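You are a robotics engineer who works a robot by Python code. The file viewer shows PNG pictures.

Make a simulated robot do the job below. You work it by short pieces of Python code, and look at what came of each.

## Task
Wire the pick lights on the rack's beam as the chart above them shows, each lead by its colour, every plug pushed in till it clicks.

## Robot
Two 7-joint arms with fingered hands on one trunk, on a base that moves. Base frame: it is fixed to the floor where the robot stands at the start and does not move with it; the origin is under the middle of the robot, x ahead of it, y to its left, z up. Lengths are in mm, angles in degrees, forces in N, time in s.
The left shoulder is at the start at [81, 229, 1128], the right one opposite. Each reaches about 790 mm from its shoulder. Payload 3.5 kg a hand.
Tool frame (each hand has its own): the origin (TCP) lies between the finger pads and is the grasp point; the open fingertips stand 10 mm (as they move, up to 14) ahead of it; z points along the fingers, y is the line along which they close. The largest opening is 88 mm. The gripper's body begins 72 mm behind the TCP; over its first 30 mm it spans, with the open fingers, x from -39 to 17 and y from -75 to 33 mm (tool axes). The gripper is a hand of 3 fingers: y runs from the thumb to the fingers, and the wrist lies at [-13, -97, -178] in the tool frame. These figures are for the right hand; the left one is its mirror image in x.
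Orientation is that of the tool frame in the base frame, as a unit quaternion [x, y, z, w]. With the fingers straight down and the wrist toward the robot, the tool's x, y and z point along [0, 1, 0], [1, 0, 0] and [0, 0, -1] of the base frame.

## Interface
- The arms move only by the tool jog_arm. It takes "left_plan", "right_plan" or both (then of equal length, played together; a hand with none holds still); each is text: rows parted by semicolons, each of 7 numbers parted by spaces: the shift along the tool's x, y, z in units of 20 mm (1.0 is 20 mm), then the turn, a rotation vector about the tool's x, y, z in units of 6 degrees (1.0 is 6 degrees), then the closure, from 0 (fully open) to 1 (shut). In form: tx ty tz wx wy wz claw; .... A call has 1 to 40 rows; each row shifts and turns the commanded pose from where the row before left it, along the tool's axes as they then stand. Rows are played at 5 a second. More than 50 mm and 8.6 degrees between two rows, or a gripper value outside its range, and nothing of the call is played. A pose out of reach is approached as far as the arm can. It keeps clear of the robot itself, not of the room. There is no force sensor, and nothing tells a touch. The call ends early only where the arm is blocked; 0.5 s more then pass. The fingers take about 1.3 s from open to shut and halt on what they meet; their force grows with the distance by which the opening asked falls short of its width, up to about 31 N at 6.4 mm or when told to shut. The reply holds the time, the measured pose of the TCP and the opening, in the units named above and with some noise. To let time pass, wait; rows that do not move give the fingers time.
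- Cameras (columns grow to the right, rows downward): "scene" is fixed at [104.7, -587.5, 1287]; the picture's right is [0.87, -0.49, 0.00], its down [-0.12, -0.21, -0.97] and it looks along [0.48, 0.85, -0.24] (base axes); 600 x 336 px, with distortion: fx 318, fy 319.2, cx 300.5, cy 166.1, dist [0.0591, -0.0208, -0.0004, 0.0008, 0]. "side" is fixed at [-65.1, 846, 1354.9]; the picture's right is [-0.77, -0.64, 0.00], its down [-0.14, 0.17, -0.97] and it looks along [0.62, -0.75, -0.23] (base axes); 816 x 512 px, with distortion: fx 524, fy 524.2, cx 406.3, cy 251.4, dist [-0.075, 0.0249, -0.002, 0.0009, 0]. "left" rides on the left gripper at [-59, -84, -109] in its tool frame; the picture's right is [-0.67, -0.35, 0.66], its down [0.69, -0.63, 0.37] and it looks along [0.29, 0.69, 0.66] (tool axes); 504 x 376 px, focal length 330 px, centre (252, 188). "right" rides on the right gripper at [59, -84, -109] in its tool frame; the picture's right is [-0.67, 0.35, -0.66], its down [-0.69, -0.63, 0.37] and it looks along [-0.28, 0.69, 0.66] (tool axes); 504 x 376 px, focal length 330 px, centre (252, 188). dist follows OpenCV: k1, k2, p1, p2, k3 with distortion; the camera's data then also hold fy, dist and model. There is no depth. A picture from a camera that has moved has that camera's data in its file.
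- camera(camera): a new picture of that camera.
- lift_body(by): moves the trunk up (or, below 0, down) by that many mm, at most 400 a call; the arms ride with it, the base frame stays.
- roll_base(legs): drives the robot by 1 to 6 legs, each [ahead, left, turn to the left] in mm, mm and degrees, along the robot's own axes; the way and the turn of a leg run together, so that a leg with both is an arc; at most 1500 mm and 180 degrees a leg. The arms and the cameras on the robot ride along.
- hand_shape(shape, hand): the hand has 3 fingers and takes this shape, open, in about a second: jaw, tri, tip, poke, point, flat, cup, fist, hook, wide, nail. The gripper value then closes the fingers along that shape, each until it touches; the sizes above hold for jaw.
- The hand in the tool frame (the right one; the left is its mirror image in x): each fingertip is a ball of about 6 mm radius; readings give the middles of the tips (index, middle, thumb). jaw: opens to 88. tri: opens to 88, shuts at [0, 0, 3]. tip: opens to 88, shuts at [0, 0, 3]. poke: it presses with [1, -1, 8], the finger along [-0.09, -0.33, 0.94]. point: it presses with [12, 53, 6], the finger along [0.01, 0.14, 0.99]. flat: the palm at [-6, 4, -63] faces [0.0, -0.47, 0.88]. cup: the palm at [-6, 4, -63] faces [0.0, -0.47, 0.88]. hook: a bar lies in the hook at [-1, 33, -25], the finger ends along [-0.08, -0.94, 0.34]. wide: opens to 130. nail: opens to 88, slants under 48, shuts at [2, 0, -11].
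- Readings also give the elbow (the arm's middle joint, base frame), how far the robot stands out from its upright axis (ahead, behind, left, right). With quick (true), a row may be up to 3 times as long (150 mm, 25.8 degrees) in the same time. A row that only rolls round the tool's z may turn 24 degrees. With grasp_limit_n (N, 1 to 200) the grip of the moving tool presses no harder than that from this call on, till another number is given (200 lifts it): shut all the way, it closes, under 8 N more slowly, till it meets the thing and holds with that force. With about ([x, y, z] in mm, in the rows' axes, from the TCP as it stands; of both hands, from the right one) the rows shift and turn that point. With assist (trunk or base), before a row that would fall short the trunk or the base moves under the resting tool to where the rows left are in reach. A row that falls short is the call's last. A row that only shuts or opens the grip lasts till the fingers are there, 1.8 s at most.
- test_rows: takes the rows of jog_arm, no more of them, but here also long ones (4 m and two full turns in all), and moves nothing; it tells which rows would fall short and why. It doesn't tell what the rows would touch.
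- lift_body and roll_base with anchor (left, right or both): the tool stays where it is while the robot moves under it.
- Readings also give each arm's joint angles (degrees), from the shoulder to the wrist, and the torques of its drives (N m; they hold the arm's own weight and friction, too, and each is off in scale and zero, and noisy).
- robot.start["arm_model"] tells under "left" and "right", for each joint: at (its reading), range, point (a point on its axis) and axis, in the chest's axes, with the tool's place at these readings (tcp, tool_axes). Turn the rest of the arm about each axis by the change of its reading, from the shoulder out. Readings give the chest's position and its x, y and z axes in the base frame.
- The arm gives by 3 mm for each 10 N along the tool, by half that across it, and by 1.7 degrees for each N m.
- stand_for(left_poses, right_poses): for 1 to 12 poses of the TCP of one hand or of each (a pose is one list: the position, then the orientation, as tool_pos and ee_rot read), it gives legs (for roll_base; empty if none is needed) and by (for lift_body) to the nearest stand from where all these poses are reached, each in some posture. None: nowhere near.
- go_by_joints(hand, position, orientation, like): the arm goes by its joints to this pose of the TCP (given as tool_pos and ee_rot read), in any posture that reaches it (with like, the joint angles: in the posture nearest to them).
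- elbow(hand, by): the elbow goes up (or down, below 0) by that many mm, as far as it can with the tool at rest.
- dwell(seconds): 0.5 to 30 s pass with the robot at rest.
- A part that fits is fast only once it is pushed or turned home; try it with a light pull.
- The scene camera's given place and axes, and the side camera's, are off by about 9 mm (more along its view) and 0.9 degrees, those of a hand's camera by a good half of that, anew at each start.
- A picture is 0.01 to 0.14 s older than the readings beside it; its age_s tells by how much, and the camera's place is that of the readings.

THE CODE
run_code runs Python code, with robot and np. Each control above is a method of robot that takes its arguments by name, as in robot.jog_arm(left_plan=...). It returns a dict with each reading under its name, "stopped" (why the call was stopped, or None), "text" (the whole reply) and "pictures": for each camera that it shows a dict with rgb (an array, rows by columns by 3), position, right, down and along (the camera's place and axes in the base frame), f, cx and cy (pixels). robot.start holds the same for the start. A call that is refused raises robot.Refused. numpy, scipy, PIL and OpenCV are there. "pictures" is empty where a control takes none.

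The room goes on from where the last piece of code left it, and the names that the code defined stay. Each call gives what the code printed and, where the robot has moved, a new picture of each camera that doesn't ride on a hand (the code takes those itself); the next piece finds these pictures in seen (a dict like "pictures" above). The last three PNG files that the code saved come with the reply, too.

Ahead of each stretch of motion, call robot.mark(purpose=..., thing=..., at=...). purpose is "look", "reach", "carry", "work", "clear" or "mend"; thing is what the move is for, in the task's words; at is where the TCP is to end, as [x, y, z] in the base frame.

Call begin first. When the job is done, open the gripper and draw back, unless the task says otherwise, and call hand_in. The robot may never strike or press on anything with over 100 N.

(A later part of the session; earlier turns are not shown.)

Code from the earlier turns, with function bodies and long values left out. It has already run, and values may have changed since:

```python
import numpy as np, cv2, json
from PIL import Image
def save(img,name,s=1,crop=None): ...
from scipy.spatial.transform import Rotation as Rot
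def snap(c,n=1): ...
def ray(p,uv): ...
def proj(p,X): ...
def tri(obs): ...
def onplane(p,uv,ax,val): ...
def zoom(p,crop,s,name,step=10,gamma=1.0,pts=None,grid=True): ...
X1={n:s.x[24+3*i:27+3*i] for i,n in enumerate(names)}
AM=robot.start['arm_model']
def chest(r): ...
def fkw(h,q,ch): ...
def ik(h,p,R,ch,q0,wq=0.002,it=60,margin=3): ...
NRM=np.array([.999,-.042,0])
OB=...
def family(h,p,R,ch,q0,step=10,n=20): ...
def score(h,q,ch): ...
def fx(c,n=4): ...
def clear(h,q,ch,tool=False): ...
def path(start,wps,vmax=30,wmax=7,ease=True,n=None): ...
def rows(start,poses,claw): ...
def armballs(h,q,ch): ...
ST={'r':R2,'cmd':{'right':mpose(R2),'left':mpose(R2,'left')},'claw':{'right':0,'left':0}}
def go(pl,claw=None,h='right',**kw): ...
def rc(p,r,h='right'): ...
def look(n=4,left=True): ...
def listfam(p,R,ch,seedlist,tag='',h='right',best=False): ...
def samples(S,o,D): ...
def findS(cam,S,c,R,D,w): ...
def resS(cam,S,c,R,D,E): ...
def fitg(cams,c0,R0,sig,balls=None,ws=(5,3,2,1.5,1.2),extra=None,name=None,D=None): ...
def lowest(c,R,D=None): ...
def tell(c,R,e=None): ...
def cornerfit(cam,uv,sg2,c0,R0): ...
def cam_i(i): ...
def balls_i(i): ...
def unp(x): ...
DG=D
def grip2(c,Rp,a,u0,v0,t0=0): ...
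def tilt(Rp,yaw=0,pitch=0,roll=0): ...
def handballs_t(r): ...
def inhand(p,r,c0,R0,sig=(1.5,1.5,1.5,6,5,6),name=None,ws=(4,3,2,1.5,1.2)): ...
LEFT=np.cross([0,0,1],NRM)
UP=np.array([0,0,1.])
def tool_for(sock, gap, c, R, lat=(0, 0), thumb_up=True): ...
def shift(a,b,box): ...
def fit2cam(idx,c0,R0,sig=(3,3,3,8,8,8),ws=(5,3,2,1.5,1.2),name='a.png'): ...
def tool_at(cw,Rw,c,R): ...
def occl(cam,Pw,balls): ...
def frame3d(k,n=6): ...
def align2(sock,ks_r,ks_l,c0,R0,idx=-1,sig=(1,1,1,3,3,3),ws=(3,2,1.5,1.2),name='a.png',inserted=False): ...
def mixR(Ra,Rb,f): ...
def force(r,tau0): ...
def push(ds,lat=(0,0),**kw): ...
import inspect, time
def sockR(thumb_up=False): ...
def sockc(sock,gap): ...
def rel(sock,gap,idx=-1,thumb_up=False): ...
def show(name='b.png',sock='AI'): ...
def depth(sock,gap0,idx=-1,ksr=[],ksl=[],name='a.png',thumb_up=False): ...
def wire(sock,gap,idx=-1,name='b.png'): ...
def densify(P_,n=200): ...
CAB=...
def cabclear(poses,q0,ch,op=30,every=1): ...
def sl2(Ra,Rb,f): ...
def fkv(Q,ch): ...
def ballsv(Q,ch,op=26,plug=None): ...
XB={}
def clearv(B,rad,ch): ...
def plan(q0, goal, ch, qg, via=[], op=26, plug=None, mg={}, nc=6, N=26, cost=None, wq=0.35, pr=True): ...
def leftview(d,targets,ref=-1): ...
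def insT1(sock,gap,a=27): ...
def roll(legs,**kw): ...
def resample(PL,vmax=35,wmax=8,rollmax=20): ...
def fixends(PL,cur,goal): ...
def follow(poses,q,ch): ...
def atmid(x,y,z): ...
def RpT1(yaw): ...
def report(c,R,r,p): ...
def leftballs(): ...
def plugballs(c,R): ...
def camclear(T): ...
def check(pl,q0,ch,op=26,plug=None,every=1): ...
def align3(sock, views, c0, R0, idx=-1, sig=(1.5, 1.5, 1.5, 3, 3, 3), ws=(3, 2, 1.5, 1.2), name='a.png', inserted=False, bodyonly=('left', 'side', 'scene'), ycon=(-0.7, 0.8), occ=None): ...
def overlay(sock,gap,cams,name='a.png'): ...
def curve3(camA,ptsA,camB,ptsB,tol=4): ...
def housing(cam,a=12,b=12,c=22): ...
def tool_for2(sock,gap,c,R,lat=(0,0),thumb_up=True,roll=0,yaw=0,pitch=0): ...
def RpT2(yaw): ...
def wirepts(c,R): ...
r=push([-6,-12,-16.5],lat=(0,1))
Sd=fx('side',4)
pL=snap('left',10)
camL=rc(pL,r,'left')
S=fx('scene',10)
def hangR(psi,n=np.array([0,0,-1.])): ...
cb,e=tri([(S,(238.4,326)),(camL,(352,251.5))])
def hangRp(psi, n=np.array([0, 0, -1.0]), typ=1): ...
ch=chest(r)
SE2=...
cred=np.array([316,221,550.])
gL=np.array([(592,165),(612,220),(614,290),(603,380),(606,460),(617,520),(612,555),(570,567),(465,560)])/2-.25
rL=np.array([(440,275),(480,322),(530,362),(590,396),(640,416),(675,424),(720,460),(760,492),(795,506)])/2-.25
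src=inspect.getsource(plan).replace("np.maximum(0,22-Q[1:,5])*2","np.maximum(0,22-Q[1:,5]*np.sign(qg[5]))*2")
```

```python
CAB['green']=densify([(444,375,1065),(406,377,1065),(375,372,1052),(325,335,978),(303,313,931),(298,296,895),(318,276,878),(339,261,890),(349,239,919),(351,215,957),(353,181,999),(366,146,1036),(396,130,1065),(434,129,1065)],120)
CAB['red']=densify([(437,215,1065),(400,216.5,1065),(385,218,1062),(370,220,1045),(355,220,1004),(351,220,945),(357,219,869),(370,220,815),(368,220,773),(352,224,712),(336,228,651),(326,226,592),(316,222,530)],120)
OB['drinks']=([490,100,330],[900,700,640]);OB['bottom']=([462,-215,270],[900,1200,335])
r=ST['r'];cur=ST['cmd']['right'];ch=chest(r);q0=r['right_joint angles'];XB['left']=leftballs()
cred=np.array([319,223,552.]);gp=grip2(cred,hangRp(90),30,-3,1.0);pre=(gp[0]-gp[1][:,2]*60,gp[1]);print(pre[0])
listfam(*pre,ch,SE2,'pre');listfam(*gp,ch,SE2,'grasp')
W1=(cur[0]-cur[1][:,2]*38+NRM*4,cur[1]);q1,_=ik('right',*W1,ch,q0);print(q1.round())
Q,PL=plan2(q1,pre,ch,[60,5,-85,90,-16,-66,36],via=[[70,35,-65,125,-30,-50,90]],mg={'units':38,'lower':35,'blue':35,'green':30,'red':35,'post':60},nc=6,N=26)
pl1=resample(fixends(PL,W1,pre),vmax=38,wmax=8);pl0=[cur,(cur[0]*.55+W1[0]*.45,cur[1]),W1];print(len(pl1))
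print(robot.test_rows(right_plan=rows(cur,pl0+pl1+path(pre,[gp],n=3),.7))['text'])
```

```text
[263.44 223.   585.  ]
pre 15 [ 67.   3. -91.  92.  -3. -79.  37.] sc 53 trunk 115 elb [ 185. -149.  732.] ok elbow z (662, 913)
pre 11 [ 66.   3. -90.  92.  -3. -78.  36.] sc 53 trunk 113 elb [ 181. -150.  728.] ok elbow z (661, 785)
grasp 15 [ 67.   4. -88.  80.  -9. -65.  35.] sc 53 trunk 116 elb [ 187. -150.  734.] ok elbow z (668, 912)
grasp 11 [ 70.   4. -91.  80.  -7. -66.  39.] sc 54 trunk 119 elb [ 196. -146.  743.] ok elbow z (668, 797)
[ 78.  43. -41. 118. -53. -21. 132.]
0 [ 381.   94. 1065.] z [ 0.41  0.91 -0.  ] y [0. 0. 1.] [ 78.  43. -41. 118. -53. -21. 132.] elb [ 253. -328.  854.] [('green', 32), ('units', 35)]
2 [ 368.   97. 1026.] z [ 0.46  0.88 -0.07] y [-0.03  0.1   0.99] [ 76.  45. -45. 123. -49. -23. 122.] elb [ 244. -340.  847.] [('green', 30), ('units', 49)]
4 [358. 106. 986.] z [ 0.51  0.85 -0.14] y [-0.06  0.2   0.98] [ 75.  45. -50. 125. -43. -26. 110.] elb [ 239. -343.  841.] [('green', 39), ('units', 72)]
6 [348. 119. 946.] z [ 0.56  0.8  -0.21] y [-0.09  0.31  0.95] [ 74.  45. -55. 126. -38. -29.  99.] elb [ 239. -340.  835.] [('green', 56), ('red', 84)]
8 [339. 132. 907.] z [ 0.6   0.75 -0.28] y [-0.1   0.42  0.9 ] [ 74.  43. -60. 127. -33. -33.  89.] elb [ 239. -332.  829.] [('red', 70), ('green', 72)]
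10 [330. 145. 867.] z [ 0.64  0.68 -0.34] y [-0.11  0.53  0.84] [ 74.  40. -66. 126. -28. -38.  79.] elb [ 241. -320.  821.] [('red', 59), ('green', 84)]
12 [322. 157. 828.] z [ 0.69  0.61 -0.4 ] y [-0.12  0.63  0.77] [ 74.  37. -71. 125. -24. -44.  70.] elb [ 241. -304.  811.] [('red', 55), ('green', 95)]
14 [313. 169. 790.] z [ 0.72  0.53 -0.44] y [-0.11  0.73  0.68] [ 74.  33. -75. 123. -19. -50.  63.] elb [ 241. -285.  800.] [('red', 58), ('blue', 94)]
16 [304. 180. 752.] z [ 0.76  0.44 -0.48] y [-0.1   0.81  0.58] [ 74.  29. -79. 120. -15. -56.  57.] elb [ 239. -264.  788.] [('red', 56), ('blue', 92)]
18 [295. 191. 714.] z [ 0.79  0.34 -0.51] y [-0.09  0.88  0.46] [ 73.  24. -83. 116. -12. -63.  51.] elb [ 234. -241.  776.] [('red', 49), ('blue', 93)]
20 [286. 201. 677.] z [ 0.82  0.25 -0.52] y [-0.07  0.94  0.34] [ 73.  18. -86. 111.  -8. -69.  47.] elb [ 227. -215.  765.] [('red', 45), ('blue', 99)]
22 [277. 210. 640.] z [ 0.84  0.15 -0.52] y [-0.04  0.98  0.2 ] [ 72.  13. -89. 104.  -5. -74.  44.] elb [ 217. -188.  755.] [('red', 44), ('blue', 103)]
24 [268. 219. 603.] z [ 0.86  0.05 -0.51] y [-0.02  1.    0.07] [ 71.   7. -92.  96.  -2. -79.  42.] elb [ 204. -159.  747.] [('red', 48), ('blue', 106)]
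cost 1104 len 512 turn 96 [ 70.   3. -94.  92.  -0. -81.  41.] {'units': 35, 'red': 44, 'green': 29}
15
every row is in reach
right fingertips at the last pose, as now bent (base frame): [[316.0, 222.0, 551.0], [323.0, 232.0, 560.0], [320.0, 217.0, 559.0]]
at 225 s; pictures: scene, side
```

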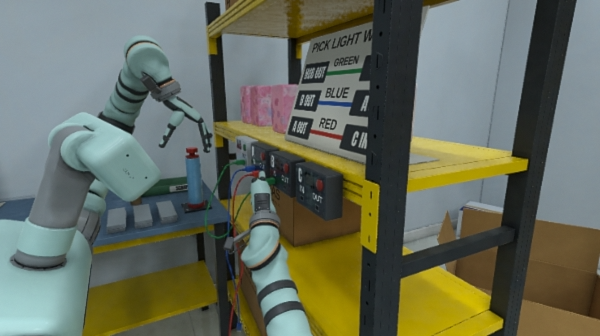

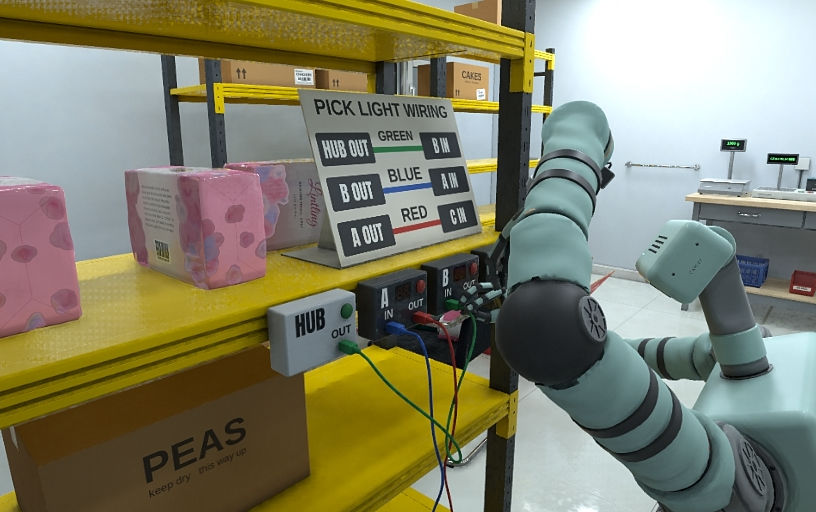

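```python
robot.mark(purpose='clear',thing='green plug in B IN',at=W1[0].round().tolist())
r=go(pl0,.68)
robot.mark(purpose='reach',thing='hanging red plug',at=gp[0].round().tolist())
r=go(pl1,.62)
p,pL=look(2);save(p['rgb'],'a.png',2);save(pL['rgb'],'b.png',2)
```

```text
t 226.7 stopped None pos [381.0, 94.9, 1066.7] open 28.7 elb [252.0, -330.1, 862.8] 
  q [79.5, 43.8, -41.9, 119.1, -51.2, -22.5, 132.2] tau [11.47, 2.66, 5.35, 1.04, -0.14, -0.21, 0.04] chest [-61.8, 27.0, 967.5] [-67.0, 388.0] {"right joints allow a turn about the tool's z of": [120.0, 0.0]}
  meas-cmd [-0.28  0.92  1.78] [ 0.03  0.16 -0.1 ]
t 230.9 stopped None pos [263.7, 223.6, 586.2] open 32.2 elb [221.6, -125.3, 780.5] 
  q [80.6, 2.2, -101.6, 92.2, 7.7, -86.1, 53.5] tau [8.95, -2.52, 4.59, 2.4, -0.45, -0.19, 0.0] chest [-62.5, 28.3, 968.9] [-67.0, 388.0] {"right joints allow a turn about the tool's z of": [40.0, -60.0]}
  meas-cmd [0.26 0.6  1.2 ] [-0.16 -0.16  0.04]
at 231 s; pictures: scene, side, a.png, b.png
```

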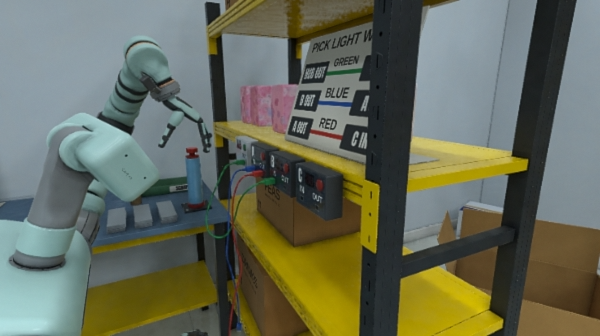

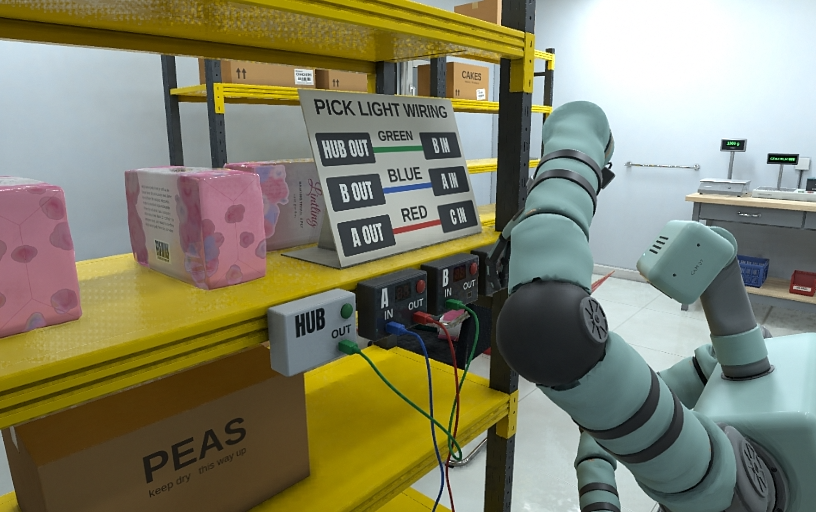

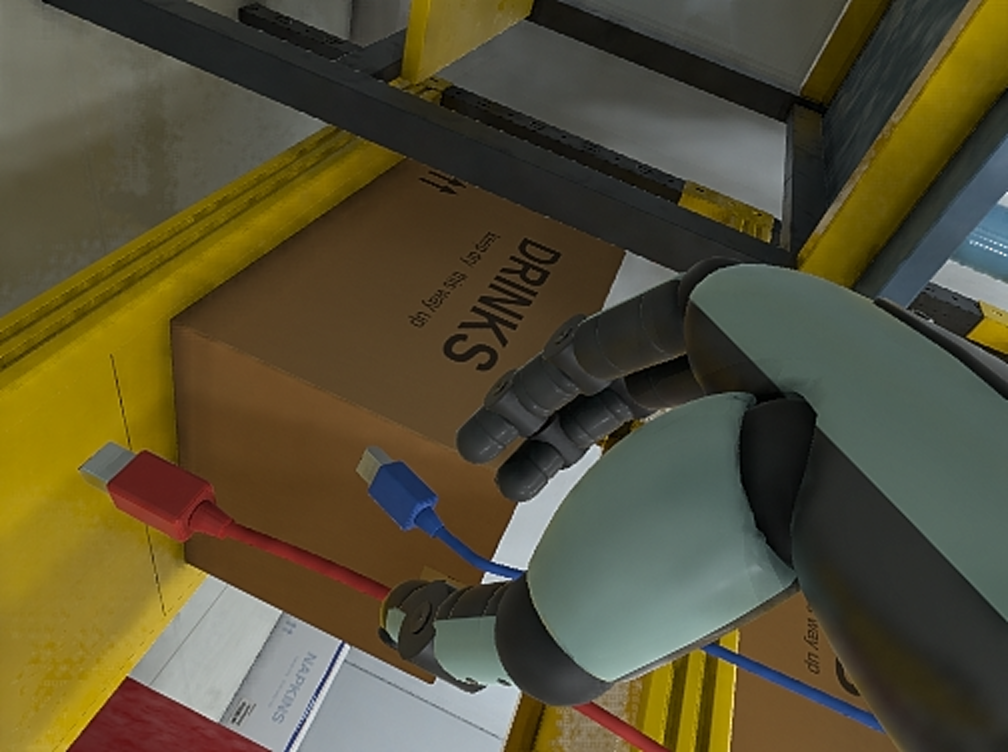

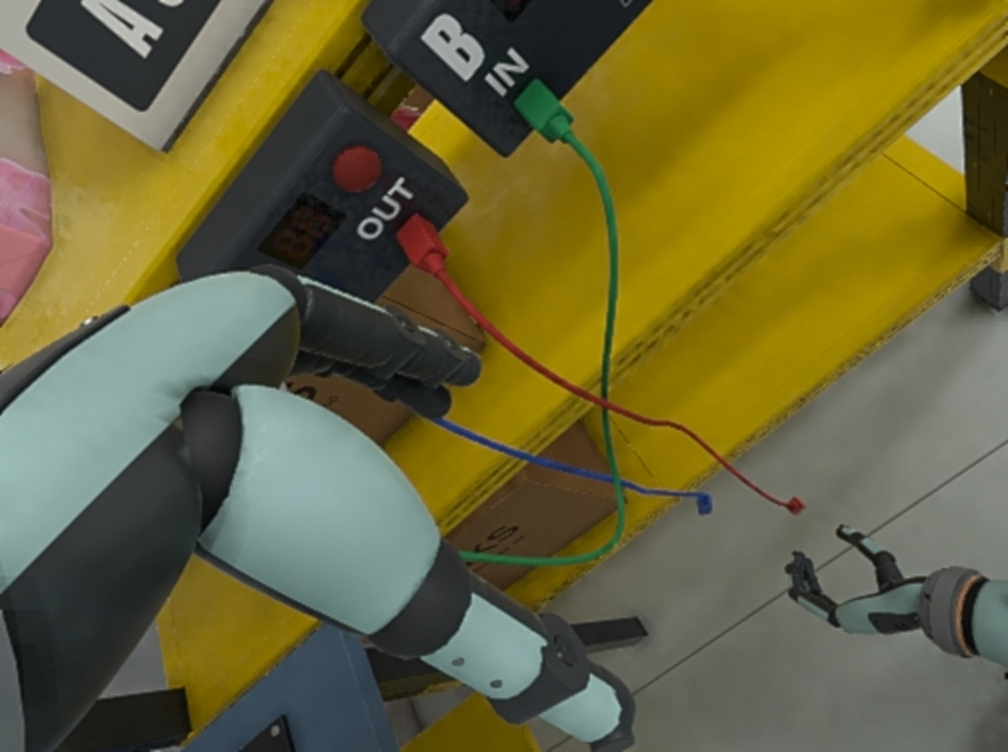

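```python
p,pL=look(6);cam=rc(p,r);camL=rc(pL,r,'left');S=fx('scene',5)
cr,e=tri([(cam,(80.5,247.5)),(camL,(397.5,252.7))]);print(cr,e)
cb,e=tri([(cam,(201,247)),(camL,(352,252))]);print(cb,e)
Image.fromarray(np.hstack([zoom(p,(30,205,130,285),9,None,gamma=.6),zoom(p,(168,212,240,292),9,None,gamma=.6)])).save('a.png')
def tellh(c,R,e=None):
    n=R[:,0];print('  c',c.round(1),'n',n.round(3),'t heading %.1f'%(np.degrees(np.arctan2(R[1,1],R[0,1]))%180),e)
FH={}
for nm,c_,n0 in (('red',cr,[0,0,-1]),('blue',cb,[-.1,.2,-1])):
    rs=[]
    for psi in range(0,180,22):
        try:
            c2,R2,e=fitg([cam,camL],c_,hangR(psi,np.array(n0,float)),np.array([4,4,4,15,15,15]),balls=balls_i(-1),ws=(5,3,2,1.5,1.2));rs.append((e,c2,R2))
        except Exception as ex: print(ex)
    rs.sort(key=lambda x:x[0]);FH[nm]=rs
    print(nm)
    for e,c2,R2 in rs[:5]: tellh(c2,R2,round(e,3))
```

```text
[326.97 226.94 495.95] [0.4, 0.4]
[376.17 294.38 550.76] [0.4, 0.4]
red
  c [328.  228.  495.4] n [ 0.03  0.04 -1.  ] t heading 2.6 0.233
  c [328.  228.  495.4] n [ 0.03  0.04 -1.  ] t heading 2.6 0.234
  c [327.9 228.  495.5] n [ 0.03  0.04 -1.  ] t heading 2.8 0.241
  c [328.  228.  495.4] n [ 0.03  0.04 -1.  ] t heading 2.5 0.257
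  c [327.7 227.9 496. ] n [ 0.05  0.04 -1.  ] t heading 81.0 0.353
blue
  c [376.4 295.1 550.5] n [ 0.09  0.41 -0.91] t heading 57.3 0.211
  c [376.4 295.1 550.5] n [ 0.09  0.41 -0.91] t heading 58.7 0.217
  c [376.5 295.3 550.2] n [ 0.09  0.4  -0.91] t heading 66.6 0.262
  c [376.  294.9 550.9] n [-0.01  0.35 -0.94] t heading 53.8 0.286
  c [376.3 295.1 550.7] n [ 0.    0.36 -0.93] t heading 155.4 0.3
at 231 s; pictures: a.png
```

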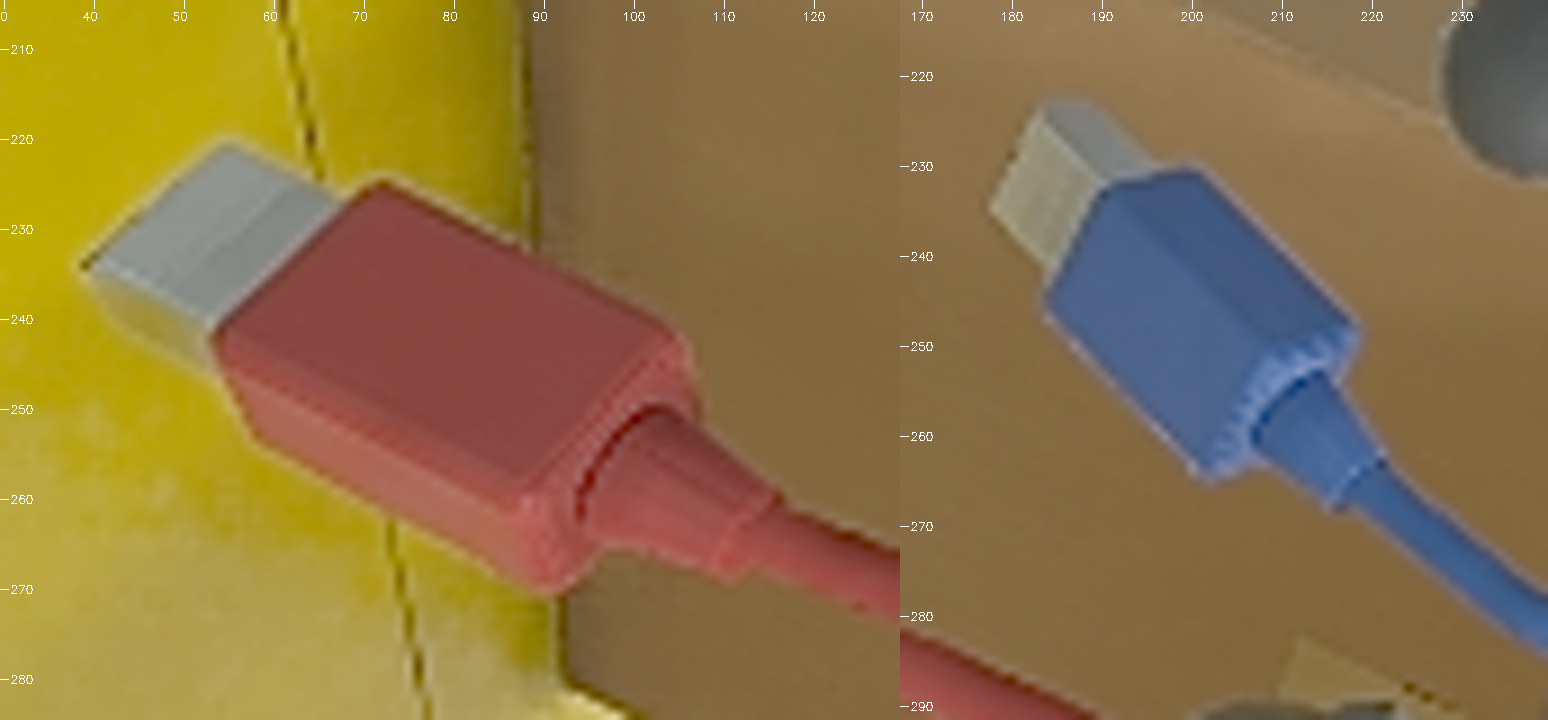

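```python
e,cr,Rr=FH['red'][0];e,cb,Rb_=FH['blue'][0];ch=chest(r);q0=r['right_joint angles'];cur=ST['cmd']['right']
def gripany(c,Rplug,ydir,a,u0,v0,t0=0,typ=1):
    # tool y along the plug's face normal nearest to ydir
    n=Rplug[:,0];cands=[s*Rplug[:,k] for k in (1,2) for s in (1,-1)];y=max(cands,key=lambda v:v@np.array(ydir,float))
    v=np.cross(n,-y)*(1 if typ==1 else -1);return grip2(c,np.array([n,-y,v]).T,a,u0,v0,t0)
gC=gripany(cr,Rr,[0,1,0],24,-3,.8);print(gC[0],gC[1].T);listfam(*gC,ch,[q0],'graspC')
cC,RC=gC[1].T@(cr-gC[0]),gC[1].T@Rr
def tool_for3(sock,gap,c,R,ydir,lat=(0,0),roll=0,yaw=0,pitch=0):
    best=None
    for sg in (1,-1):
        Rw=np.array([NRM,UP*sg,LEFT]).T
        if np.linalg.det(Rw)*np.linalg.det(R)<0: Rw[:,2]*=-1
        Rt=Rw@R.T
        if best is None or Rt[:,1]@ydir>best[:,1]@ydir: best=Rt
    Rt=Rot.from_rotvec(np.radians(-NRM*roll+UP*yaw-LEFT*pitch)).as_matrix()@best;tip=c+R[:,0]*(DG[0]/2+DG[6])
    return X1[sock]-NRM*gap+LEFT*lat[0]+UP*lat[1]-Rt@tip,Rt
SE3=SE2+[[60,10,-20,110,-120,30,120],[60,10,-20,110,-20,-30,60],[60,10,-20,110,100,50,0],[60,10,-20,110,0,50,-100],[60,10,-20,110,-100,-50,100]]
for d in (0,-60,-120):
    for g in (22,-14):
        T=tool_for3('CI',g,cC,RC,LEFT);listfam(*T,(ch[0]+[0,d,0],ch[1]),SE3,'CI %d gap %d'%(d,g))
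print(T[1].T)
for d in (-60,-90,-120):
    o,_=leftview(np.array([0,d,0.]),{k:X1[k]-NRM*12 for k in ['BO','CI']})
    LB=np.vstack([leftballs(),armballs('left',r['left_joint angles'],ch)[:5]])+[0,d,0,8]
    print(d,o,'side',[bool(occl(Sd,X1[k][None]-NRM*15,LB)[0]) for k in ['BO','CI']])
```

```text
[324.33 227.75 498.3 ] [[-0.38  0.02 -0.93]
 [-0.05  1.    0.04]
 [ 0.93  0.06 -0.38]]
graspC 13 [ 59.  -2. -88.  60. -40. -51.  47.] sc 42 trunk 91 elb [ 144. -132.  708.] ok elbow z (673, 811)
CI 0 gap 22 12 [  51.   25.  -20.  125. -133.   -3.   37.] sc 37 post 124 elb [ 160. -290.  720.] ok elbow z (717, 920)
CI 0 gap 22 15 [ 45.  -0.  -6. 125. -99.  29. -26.] sc 38 trunk 92 elb [ 117. -177.  684.] ok elbow z (684, 718)
CI 0 gap 22 13 [  45.   -2.   -5.  125. -100.   31.  -27.] sc 38 trunk 88 elb [ 115. -170.  684.] ok elbow z (684, 716)
CI 0 gap 22 7 [ 49.  20. -17. 125. 116.  -5. 146.] sc 38 post 125 elb [ 151. -268.  707.] ok elbow z (693, 714)
CI 0 gap -14 12 [  56.   29.  -22.  118. -136.  -10.   47.] sc 53 post 90 elb [ 182. -301.  741.] ok elbow z (733, 962)
CI 0 gap -14 14 [ 51.  10.  -9. 117. -77.  20. -37.] sc 53 post 90 elb [ 152. -219.  702.] ok elbow z (696, 742)
CI 0 gap -14 8 [ 52.  16. -13. 117. 127. -12. 139.] sc 53 post 90 elb [ 162. -248.  711.] ok elbow z (696, 723)
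CI -60 gap 22 11 [ 54.  13. -24. 120. -83.   0. -25.] sc 48 post 124 elb [ 166. -286.  711.] ok elbow z (711, 712)
CI -60 gap 22 20 [ 50.   4. -18. 120. -96.  12. -23.] sc 48 trunk 108 elb [ 143. -246.  697.] ok elbow z (692, 1144)
CI -60 gap 22 13 [ 54.  13. -24. 120. -10.  -0. -98.] sc 48 post 125 elb [ 167. -287.  712.] ok elbow z (712, 712)
CI -60 gap 22 7 [ 54.  13. -24. 120. 138.   0. 114.] sc 48 post 125 elb [ 167. -287.  712.] ok elbow z (712, 712)
CI -60 gap -14 11 [  60.   19.  -26.  113. -128.   -8.   30.] sc 62 post 90 elb [ 195. -307.  737.] ok elbow z (730, 932)
CI -60 gap -14 12 [ 56.  10. -19. 113. -51.   8. -60.] sc 63 post 90 elb [ 175. -270.  717.] ok elbow z (709, 739)
CI -60 gap -14 12 [ 56.  10. -19. 113. -57.   9. -56.] sc 63 post 90 elb [ 173. -267.  716.] ok elbow z (704, 728)
CI -60 gap -14 8 [ 56.   9. -19. 113. 127.  -9. 129.] sc 63 post 90 elb [ 172. -266.  715.] ok elbow z (703, 723)
CI -120 gap 22 12 [ 62.  12. -34. 113. -85. -13. -18.] sc 62 post 125 elb [ 198. -326.  736.] ok elbow z (715, 855)
CI -120 gap 22 13 [  57.    4.  -28.  113.   25.    1. -142.] sc 53 trunk 114 elb [ 168. -291.  715.] ok elbow z (710, 716)
CI -120 gap 22 11 [  57.    3.  -28.  113.   -7.    0. -110.] sc 53 trunk 114 elb [ 168. -290.  715.] ok elbow z (704, 715)
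CI -120 gap 22 9 [ 57.   3. -27. 113. 127.  -1. 117.] sc 52 trunk 113 elb [ 166. -288.  714.] ok elbow z (705, 715)
CI -120 gap -14 11 [  67.   15.  -34.  106. -103.  -16.    6.] sc 76 post 90 elb [ 217. -334.  756.] ok elbow z (734, 930)
CI -120 gap -14 13 [  62.    7.  -27.  105.   20.    6. -134.] sc 60 post 90 elb [ 192. -301.  733.] ok elbow z (716, 742)
CI -120 gap -14 11 [  62.    6.  -26.  105.   15.    6. -130.] sc 59 post 90 elb [ 190. -299.  732.] ok elbow z (716, 732)
CI -120 gap -14 7 [ 59.   2. -23. 105. 138.  -8. 110.] sc 49 post 90 elb [ 176. -279.  724.] ok elbow z (716, 727)
[[ 0.91 -0.04 -0.41]
 [ 0.04  1.   -0.  ]
 [ 0.41 -0.02  0.91]]
-60 {'BO': ([276.0, 52.0], True, 331), 'CI': ([349.0, -27.0], True, 344)} side [True, True]
-90 {'BO': ([254.0, 77.0], True, 331), 'CI': ([323.0, 3.0], True, 336)} side [True, True]
-120 {'BO': ([234.0, 101.0], True, 334), 'CI': ([299.0, 31.0], True, 331)} side [True, True]
at 231 s; pictures: none, as the robot has not moved
```

```python
import inspect
r=ST['r'];print(r['text'][:1500])
Sd=fx('side',4);Sc=fx('scene',4)
p,pL=look(4)
Image.fromarray(np.hstack([cv2.resize(p['rgb'],None,fx=1.8,fy=1.8,interpolation=cv2.INTER_CUBIC),cv2.resize(pL['rgb'],None,fx=1.8,fy=1.8,interpolation=cv2.INTER_CUBIC)])).save('a.png')
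Image.fromarray(cv2.resize(Sd['rgb'],None,fx=2,fy=2,interpolation=cv2.INTER_CUBIC)).save('b.png')
Image.fromarray(cv2.resize(Sc['rgb'],None,fx=2.5,fy=2.5,interpolation=cv2.INTER_CUBIC)).save('c.png')
print(cr,Rr,cb,Rb_,gC,cC,RC,DG)
import dis
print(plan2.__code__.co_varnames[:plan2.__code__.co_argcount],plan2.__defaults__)
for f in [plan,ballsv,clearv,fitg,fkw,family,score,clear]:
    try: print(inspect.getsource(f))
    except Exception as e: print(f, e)
print(AM['right']['range'])
print(OB)
```

```text
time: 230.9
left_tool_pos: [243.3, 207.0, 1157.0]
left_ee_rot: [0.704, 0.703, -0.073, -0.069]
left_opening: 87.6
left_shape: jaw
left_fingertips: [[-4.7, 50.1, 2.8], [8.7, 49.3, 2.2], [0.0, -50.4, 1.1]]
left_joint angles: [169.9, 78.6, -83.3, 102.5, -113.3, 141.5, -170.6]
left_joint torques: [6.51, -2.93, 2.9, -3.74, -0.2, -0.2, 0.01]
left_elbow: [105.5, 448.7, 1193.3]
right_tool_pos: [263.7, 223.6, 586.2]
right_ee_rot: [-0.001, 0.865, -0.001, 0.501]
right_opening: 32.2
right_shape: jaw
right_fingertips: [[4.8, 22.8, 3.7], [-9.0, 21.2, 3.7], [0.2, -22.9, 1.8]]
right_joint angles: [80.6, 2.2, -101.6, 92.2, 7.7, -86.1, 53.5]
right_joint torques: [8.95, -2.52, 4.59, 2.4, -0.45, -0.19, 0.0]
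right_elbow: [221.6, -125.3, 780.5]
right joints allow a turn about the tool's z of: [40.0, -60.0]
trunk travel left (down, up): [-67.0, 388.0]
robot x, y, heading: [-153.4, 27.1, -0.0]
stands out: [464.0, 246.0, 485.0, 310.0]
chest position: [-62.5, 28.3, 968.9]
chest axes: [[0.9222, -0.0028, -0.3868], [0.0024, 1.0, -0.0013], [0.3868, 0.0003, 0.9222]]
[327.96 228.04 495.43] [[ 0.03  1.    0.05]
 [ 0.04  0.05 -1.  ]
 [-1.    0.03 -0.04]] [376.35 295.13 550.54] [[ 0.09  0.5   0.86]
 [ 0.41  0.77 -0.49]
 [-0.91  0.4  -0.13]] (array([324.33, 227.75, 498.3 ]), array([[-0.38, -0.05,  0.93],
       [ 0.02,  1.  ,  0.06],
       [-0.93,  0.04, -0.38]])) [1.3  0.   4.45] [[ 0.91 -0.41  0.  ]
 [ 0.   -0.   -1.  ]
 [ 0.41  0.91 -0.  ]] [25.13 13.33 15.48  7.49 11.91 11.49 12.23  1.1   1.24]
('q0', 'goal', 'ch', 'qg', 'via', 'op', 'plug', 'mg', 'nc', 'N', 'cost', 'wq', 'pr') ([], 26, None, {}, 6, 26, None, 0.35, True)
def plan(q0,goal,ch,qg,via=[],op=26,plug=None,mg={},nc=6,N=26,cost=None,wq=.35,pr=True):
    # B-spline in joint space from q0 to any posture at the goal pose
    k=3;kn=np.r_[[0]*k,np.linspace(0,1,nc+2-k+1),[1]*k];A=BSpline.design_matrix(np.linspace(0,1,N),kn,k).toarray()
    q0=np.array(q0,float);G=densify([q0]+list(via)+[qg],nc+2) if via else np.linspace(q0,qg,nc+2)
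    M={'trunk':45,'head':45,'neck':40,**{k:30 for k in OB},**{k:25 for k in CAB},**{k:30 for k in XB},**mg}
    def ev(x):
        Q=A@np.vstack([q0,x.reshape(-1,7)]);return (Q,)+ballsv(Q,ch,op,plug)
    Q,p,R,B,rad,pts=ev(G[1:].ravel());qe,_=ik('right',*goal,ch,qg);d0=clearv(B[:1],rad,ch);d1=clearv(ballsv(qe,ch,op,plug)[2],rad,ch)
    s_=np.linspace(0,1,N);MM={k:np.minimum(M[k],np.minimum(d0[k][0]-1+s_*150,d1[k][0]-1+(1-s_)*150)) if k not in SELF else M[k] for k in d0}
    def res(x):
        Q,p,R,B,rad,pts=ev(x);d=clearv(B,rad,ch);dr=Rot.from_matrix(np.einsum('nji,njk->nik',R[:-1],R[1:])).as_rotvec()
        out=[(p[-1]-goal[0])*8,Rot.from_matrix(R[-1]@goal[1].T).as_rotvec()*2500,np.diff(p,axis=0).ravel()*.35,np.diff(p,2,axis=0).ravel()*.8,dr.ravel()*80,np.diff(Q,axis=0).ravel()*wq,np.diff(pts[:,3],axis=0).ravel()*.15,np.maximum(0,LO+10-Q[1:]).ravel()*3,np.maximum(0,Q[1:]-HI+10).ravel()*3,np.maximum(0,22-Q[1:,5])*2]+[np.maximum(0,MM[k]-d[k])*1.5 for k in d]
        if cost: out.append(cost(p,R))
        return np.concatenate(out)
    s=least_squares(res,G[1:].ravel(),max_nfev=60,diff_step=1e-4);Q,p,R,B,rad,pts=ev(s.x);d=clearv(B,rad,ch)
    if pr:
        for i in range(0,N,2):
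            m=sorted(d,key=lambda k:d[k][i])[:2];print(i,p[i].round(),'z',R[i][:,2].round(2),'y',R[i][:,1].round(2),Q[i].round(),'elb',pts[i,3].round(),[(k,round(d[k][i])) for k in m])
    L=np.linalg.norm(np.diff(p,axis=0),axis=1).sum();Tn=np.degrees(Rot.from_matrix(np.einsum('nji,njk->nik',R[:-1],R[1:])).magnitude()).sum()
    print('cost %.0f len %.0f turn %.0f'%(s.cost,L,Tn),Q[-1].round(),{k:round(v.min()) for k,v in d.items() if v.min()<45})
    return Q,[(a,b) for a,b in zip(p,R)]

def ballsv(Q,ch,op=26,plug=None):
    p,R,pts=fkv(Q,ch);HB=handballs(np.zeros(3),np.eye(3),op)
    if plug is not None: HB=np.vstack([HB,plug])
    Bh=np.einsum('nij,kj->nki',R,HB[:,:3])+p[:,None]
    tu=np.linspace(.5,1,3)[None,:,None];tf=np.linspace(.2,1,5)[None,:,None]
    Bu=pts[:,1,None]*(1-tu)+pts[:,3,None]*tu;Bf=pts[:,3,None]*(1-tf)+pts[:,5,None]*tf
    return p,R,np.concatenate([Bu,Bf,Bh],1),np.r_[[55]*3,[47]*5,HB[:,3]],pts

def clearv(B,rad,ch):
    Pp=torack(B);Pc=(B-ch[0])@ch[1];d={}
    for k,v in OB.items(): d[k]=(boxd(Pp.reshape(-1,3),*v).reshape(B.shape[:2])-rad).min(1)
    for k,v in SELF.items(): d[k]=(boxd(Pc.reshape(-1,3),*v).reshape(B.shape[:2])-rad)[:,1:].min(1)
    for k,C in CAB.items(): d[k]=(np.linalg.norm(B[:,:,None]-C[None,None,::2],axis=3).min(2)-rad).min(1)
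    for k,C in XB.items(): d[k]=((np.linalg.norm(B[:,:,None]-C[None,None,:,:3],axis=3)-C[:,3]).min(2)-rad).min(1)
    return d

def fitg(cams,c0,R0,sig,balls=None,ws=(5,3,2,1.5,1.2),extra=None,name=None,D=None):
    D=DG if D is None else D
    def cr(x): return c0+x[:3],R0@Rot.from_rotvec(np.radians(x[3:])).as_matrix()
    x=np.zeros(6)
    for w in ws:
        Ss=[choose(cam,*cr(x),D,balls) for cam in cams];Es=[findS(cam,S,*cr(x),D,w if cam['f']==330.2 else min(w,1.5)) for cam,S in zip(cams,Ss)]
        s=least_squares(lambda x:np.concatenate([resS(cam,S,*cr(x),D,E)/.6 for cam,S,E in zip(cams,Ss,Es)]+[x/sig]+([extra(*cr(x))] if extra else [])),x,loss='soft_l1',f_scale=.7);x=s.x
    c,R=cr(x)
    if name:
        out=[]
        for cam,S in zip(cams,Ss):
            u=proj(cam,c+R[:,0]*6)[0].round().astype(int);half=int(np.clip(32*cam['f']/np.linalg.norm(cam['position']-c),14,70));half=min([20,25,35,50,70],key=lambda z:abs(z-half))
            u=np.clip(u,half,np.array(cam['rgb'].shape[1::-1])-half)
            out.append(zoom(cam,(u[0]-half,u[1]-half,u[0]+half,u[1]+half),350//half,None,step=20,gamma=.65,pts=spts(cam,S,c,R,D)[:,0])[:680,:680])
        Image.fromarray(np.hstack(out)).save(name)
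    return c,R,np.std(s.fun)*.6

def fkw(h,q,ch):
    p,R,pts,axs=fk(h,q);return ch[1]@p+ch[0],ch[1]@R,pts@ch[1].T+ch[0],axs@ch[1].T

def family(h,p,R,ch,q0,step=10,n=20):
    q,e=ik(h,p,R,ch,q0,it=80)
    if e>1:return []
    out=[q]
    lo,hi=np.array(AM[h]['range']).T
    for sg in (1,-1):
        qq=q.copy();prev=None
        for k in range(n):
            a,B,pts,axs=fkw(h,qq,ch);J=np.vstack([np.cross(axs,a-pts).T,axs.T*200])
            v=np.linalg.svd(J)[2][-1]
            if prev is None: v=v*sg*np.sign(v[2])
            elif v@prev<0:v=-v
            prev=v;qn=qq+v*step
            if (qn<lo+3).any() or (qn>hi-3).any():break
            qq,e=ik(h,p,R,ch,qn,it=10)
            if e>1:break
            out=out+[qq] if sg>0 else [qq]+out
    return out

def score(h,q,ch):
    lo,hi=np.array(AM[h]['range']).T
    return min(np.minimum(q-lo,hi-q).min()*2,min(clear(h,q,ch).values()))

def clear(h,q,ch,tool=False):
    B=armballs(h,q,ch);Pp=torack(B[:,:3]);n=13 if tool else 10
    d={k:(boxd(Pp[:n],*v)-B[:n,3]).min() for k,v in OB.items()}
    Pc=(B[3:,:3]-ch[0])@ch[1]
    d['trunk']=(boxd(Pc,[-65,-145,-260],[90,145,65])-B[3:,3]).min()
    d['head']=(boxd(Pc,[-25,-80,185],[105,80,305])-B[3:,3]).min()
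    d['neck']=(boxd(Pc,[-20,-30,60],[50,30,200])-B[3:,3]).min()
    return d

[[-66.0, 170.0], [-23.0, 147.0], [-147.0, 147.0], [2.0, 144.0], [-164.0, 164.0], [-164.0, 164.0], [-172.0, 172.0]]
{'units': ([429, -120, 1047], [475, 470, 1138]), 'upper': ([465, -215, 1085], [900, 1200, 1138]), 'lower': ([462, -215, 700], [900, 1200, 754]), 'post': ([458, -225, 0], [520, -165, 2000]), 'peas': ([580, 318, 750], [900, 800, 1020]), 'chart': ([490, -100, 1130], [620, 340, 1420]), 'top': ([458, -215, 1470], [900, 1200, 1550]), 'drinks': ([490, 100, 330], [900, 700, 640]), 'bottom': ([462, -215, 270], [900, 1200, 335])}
at 231 s; pictures: a.png, b.png, c.png
```

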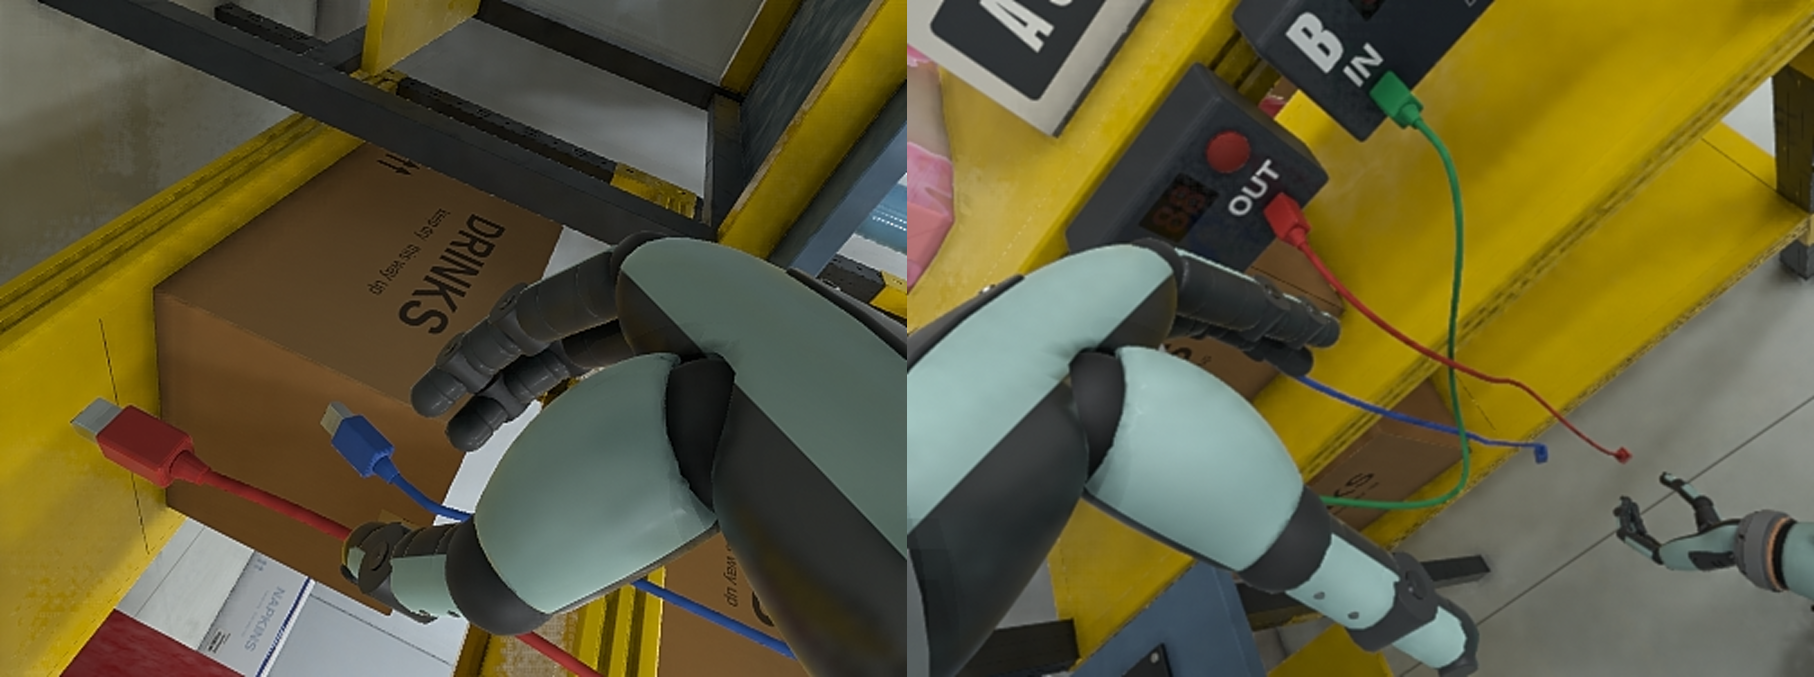

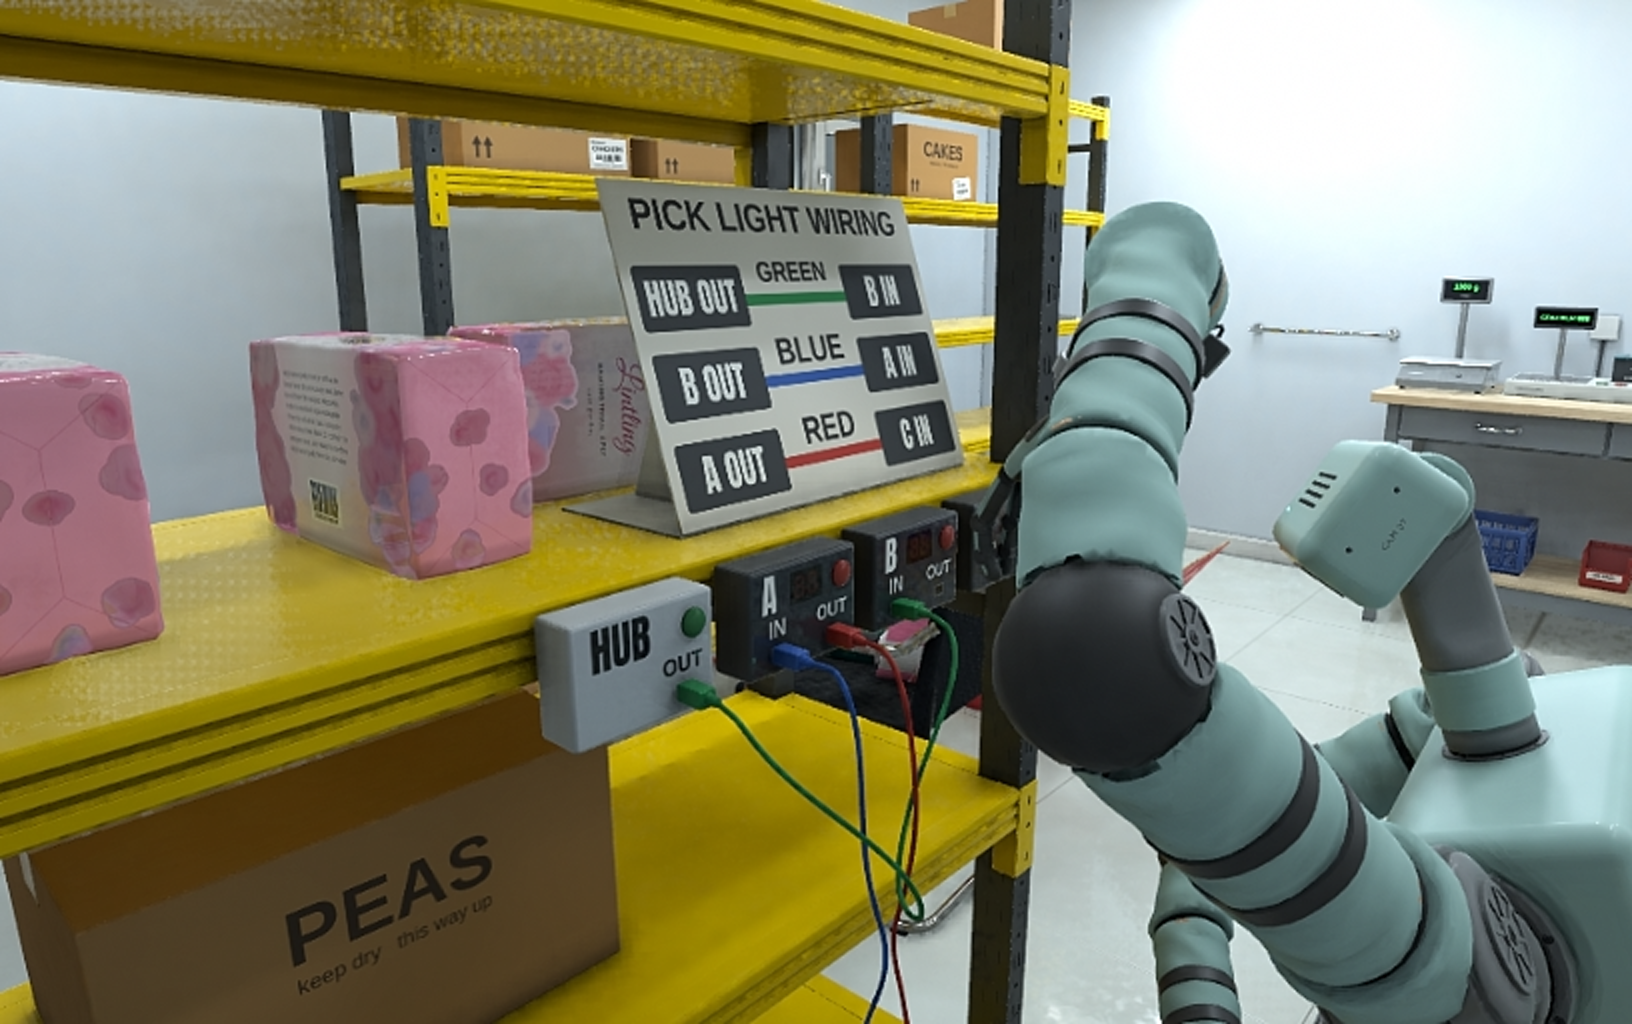

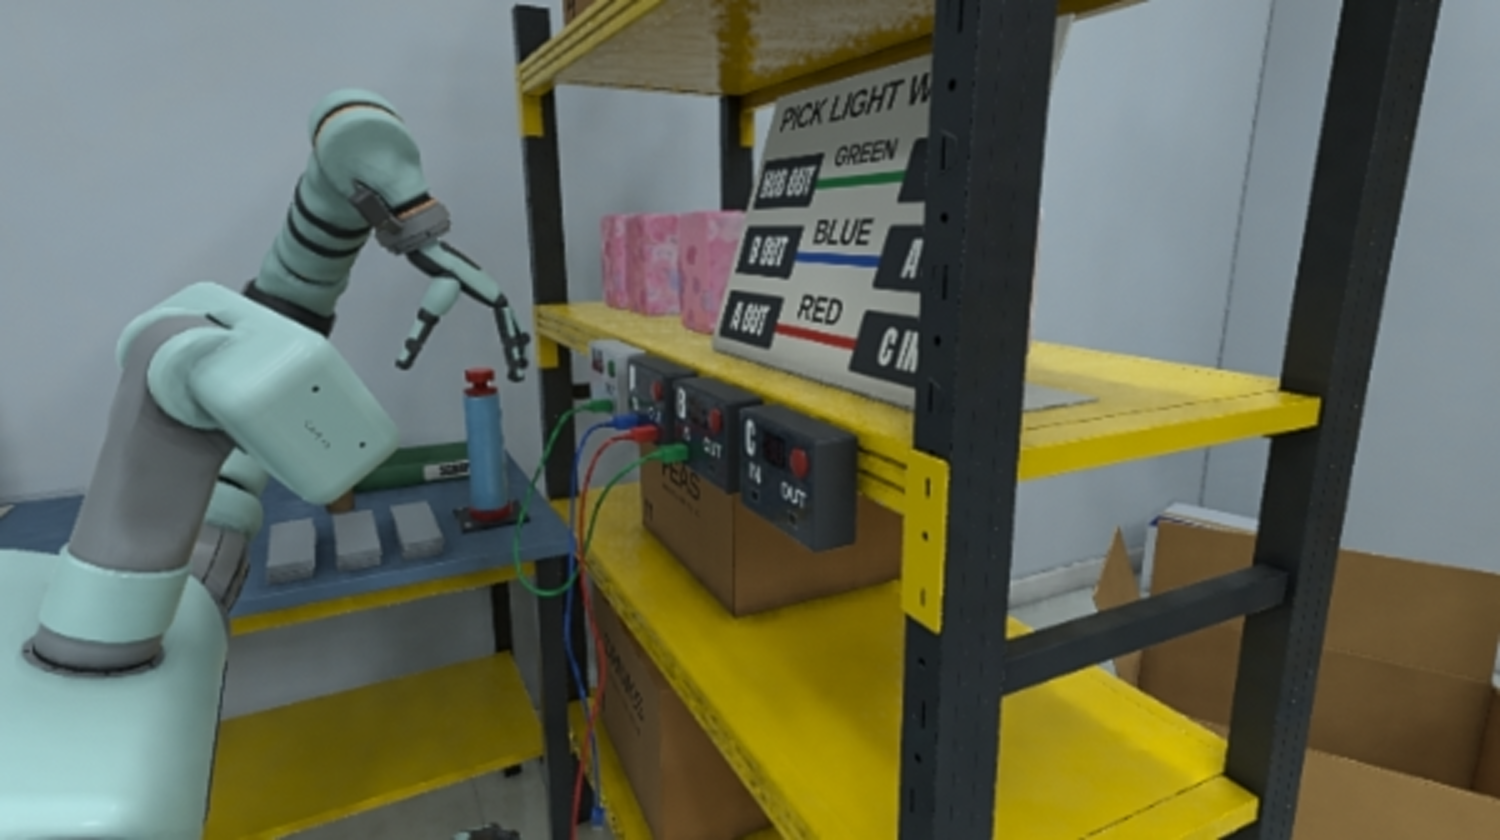

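```python
np.set_printoptions(precision=2,suppress=True,linewidth=170)
for k,C in CAB.items(): print(k,len(C),C[::max(1,len(C)//16)].round().tolist())
camL=rc(pL,r,'left')
print(camL['position'])
a=zoom(camL,(200,110,420,300),4,None,step=20,gamma=.8)
b=zoom(Sd,(340,290,500,480),4,None,step=20,gamma=.8)
Image.fromarray(np.hstack([a[:760],b[:760]])).save('a.png')
c_=zoom(Sc,(190,150,290,336),6,None,step=20,gamma=.8);Image.fromarray(c_).save('b.png')
```

```text
blue 120 [[440.0, 279.0, 1065.0], [405.0, 280.0, 1065.0], [375.0, 279.0, 1050.0], [359.0, 278.0, 1020.0], [351.0, 278.0, 986.0], [348.0, 278.0, 951.0], [345.0, 279.0, 917.0], [345.0, 279.0, 882.0], [345.0, 279.0, 848.0], [347.0, 279.0, 813.0], [355.0, 280.0, 780.0], [361.0, 283.0, 746.0], [367.0, 289.0, 712.0], [371.0, 291.0, 678.0], [373.0, 292.0, 644.0], [374.0, 292.0, 609.0], [375.0, 293.0, 575.0], [376.0, 295.0, 540.0]]
red 120 [[437.0, 215.0, 1065.0], [402.0, 216.0, 1065.0], [372.0, 220.0, 1049.0], [358.0, 220.0, 1016.0], [353.0, 220.0, 982.0], [351.0, 220.0, 946.0], [353.0, 220.0, 911.0], [356.0, 219.0, 876.0], [365.0, 220.0, 841.0], [370.0, 220.0, 807.0], [368.0, 220.0, 771.0], [360.0, 222.0, 737.0], [350.0, 225.0, 703.0], [340.0, 227.0, 669.0], [333.0, 228.0, 635.0], [327.0, 226.0, 600.0], [322.0, 225.0, 565.0], [316.0, 222.0, 530.0]]
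green 120 [[444.0, 375.0, 1065.0], [409.0, 377.0, 1065.0], [376.0, 372.0, 1053.0], [355.0, 362.0, 1031.0], [337.0, 347.0, 1001.0], [322.0, 332.0, 972.0], [307.0, 319.0, 943.0], [299.0, 304.0, 911.0], [305.0, 286.0, 884.0], [333.0, 266.0, 885.0], [347.0, 246.0, 909.0], [350.0, 227.0, 938.0], [351.0, 207.0, 968.0], [353.0, 185.0, 995.0], [358.0, 160.0, 1020.0], [372.0, 140.0, 1046.0], [398.0, 130.0, 1065.0], [434.0, 129.0, 1065.0]]
[ 174.62  140.79 1288.55]
at 231 s; pictures: a.png, b.png
```

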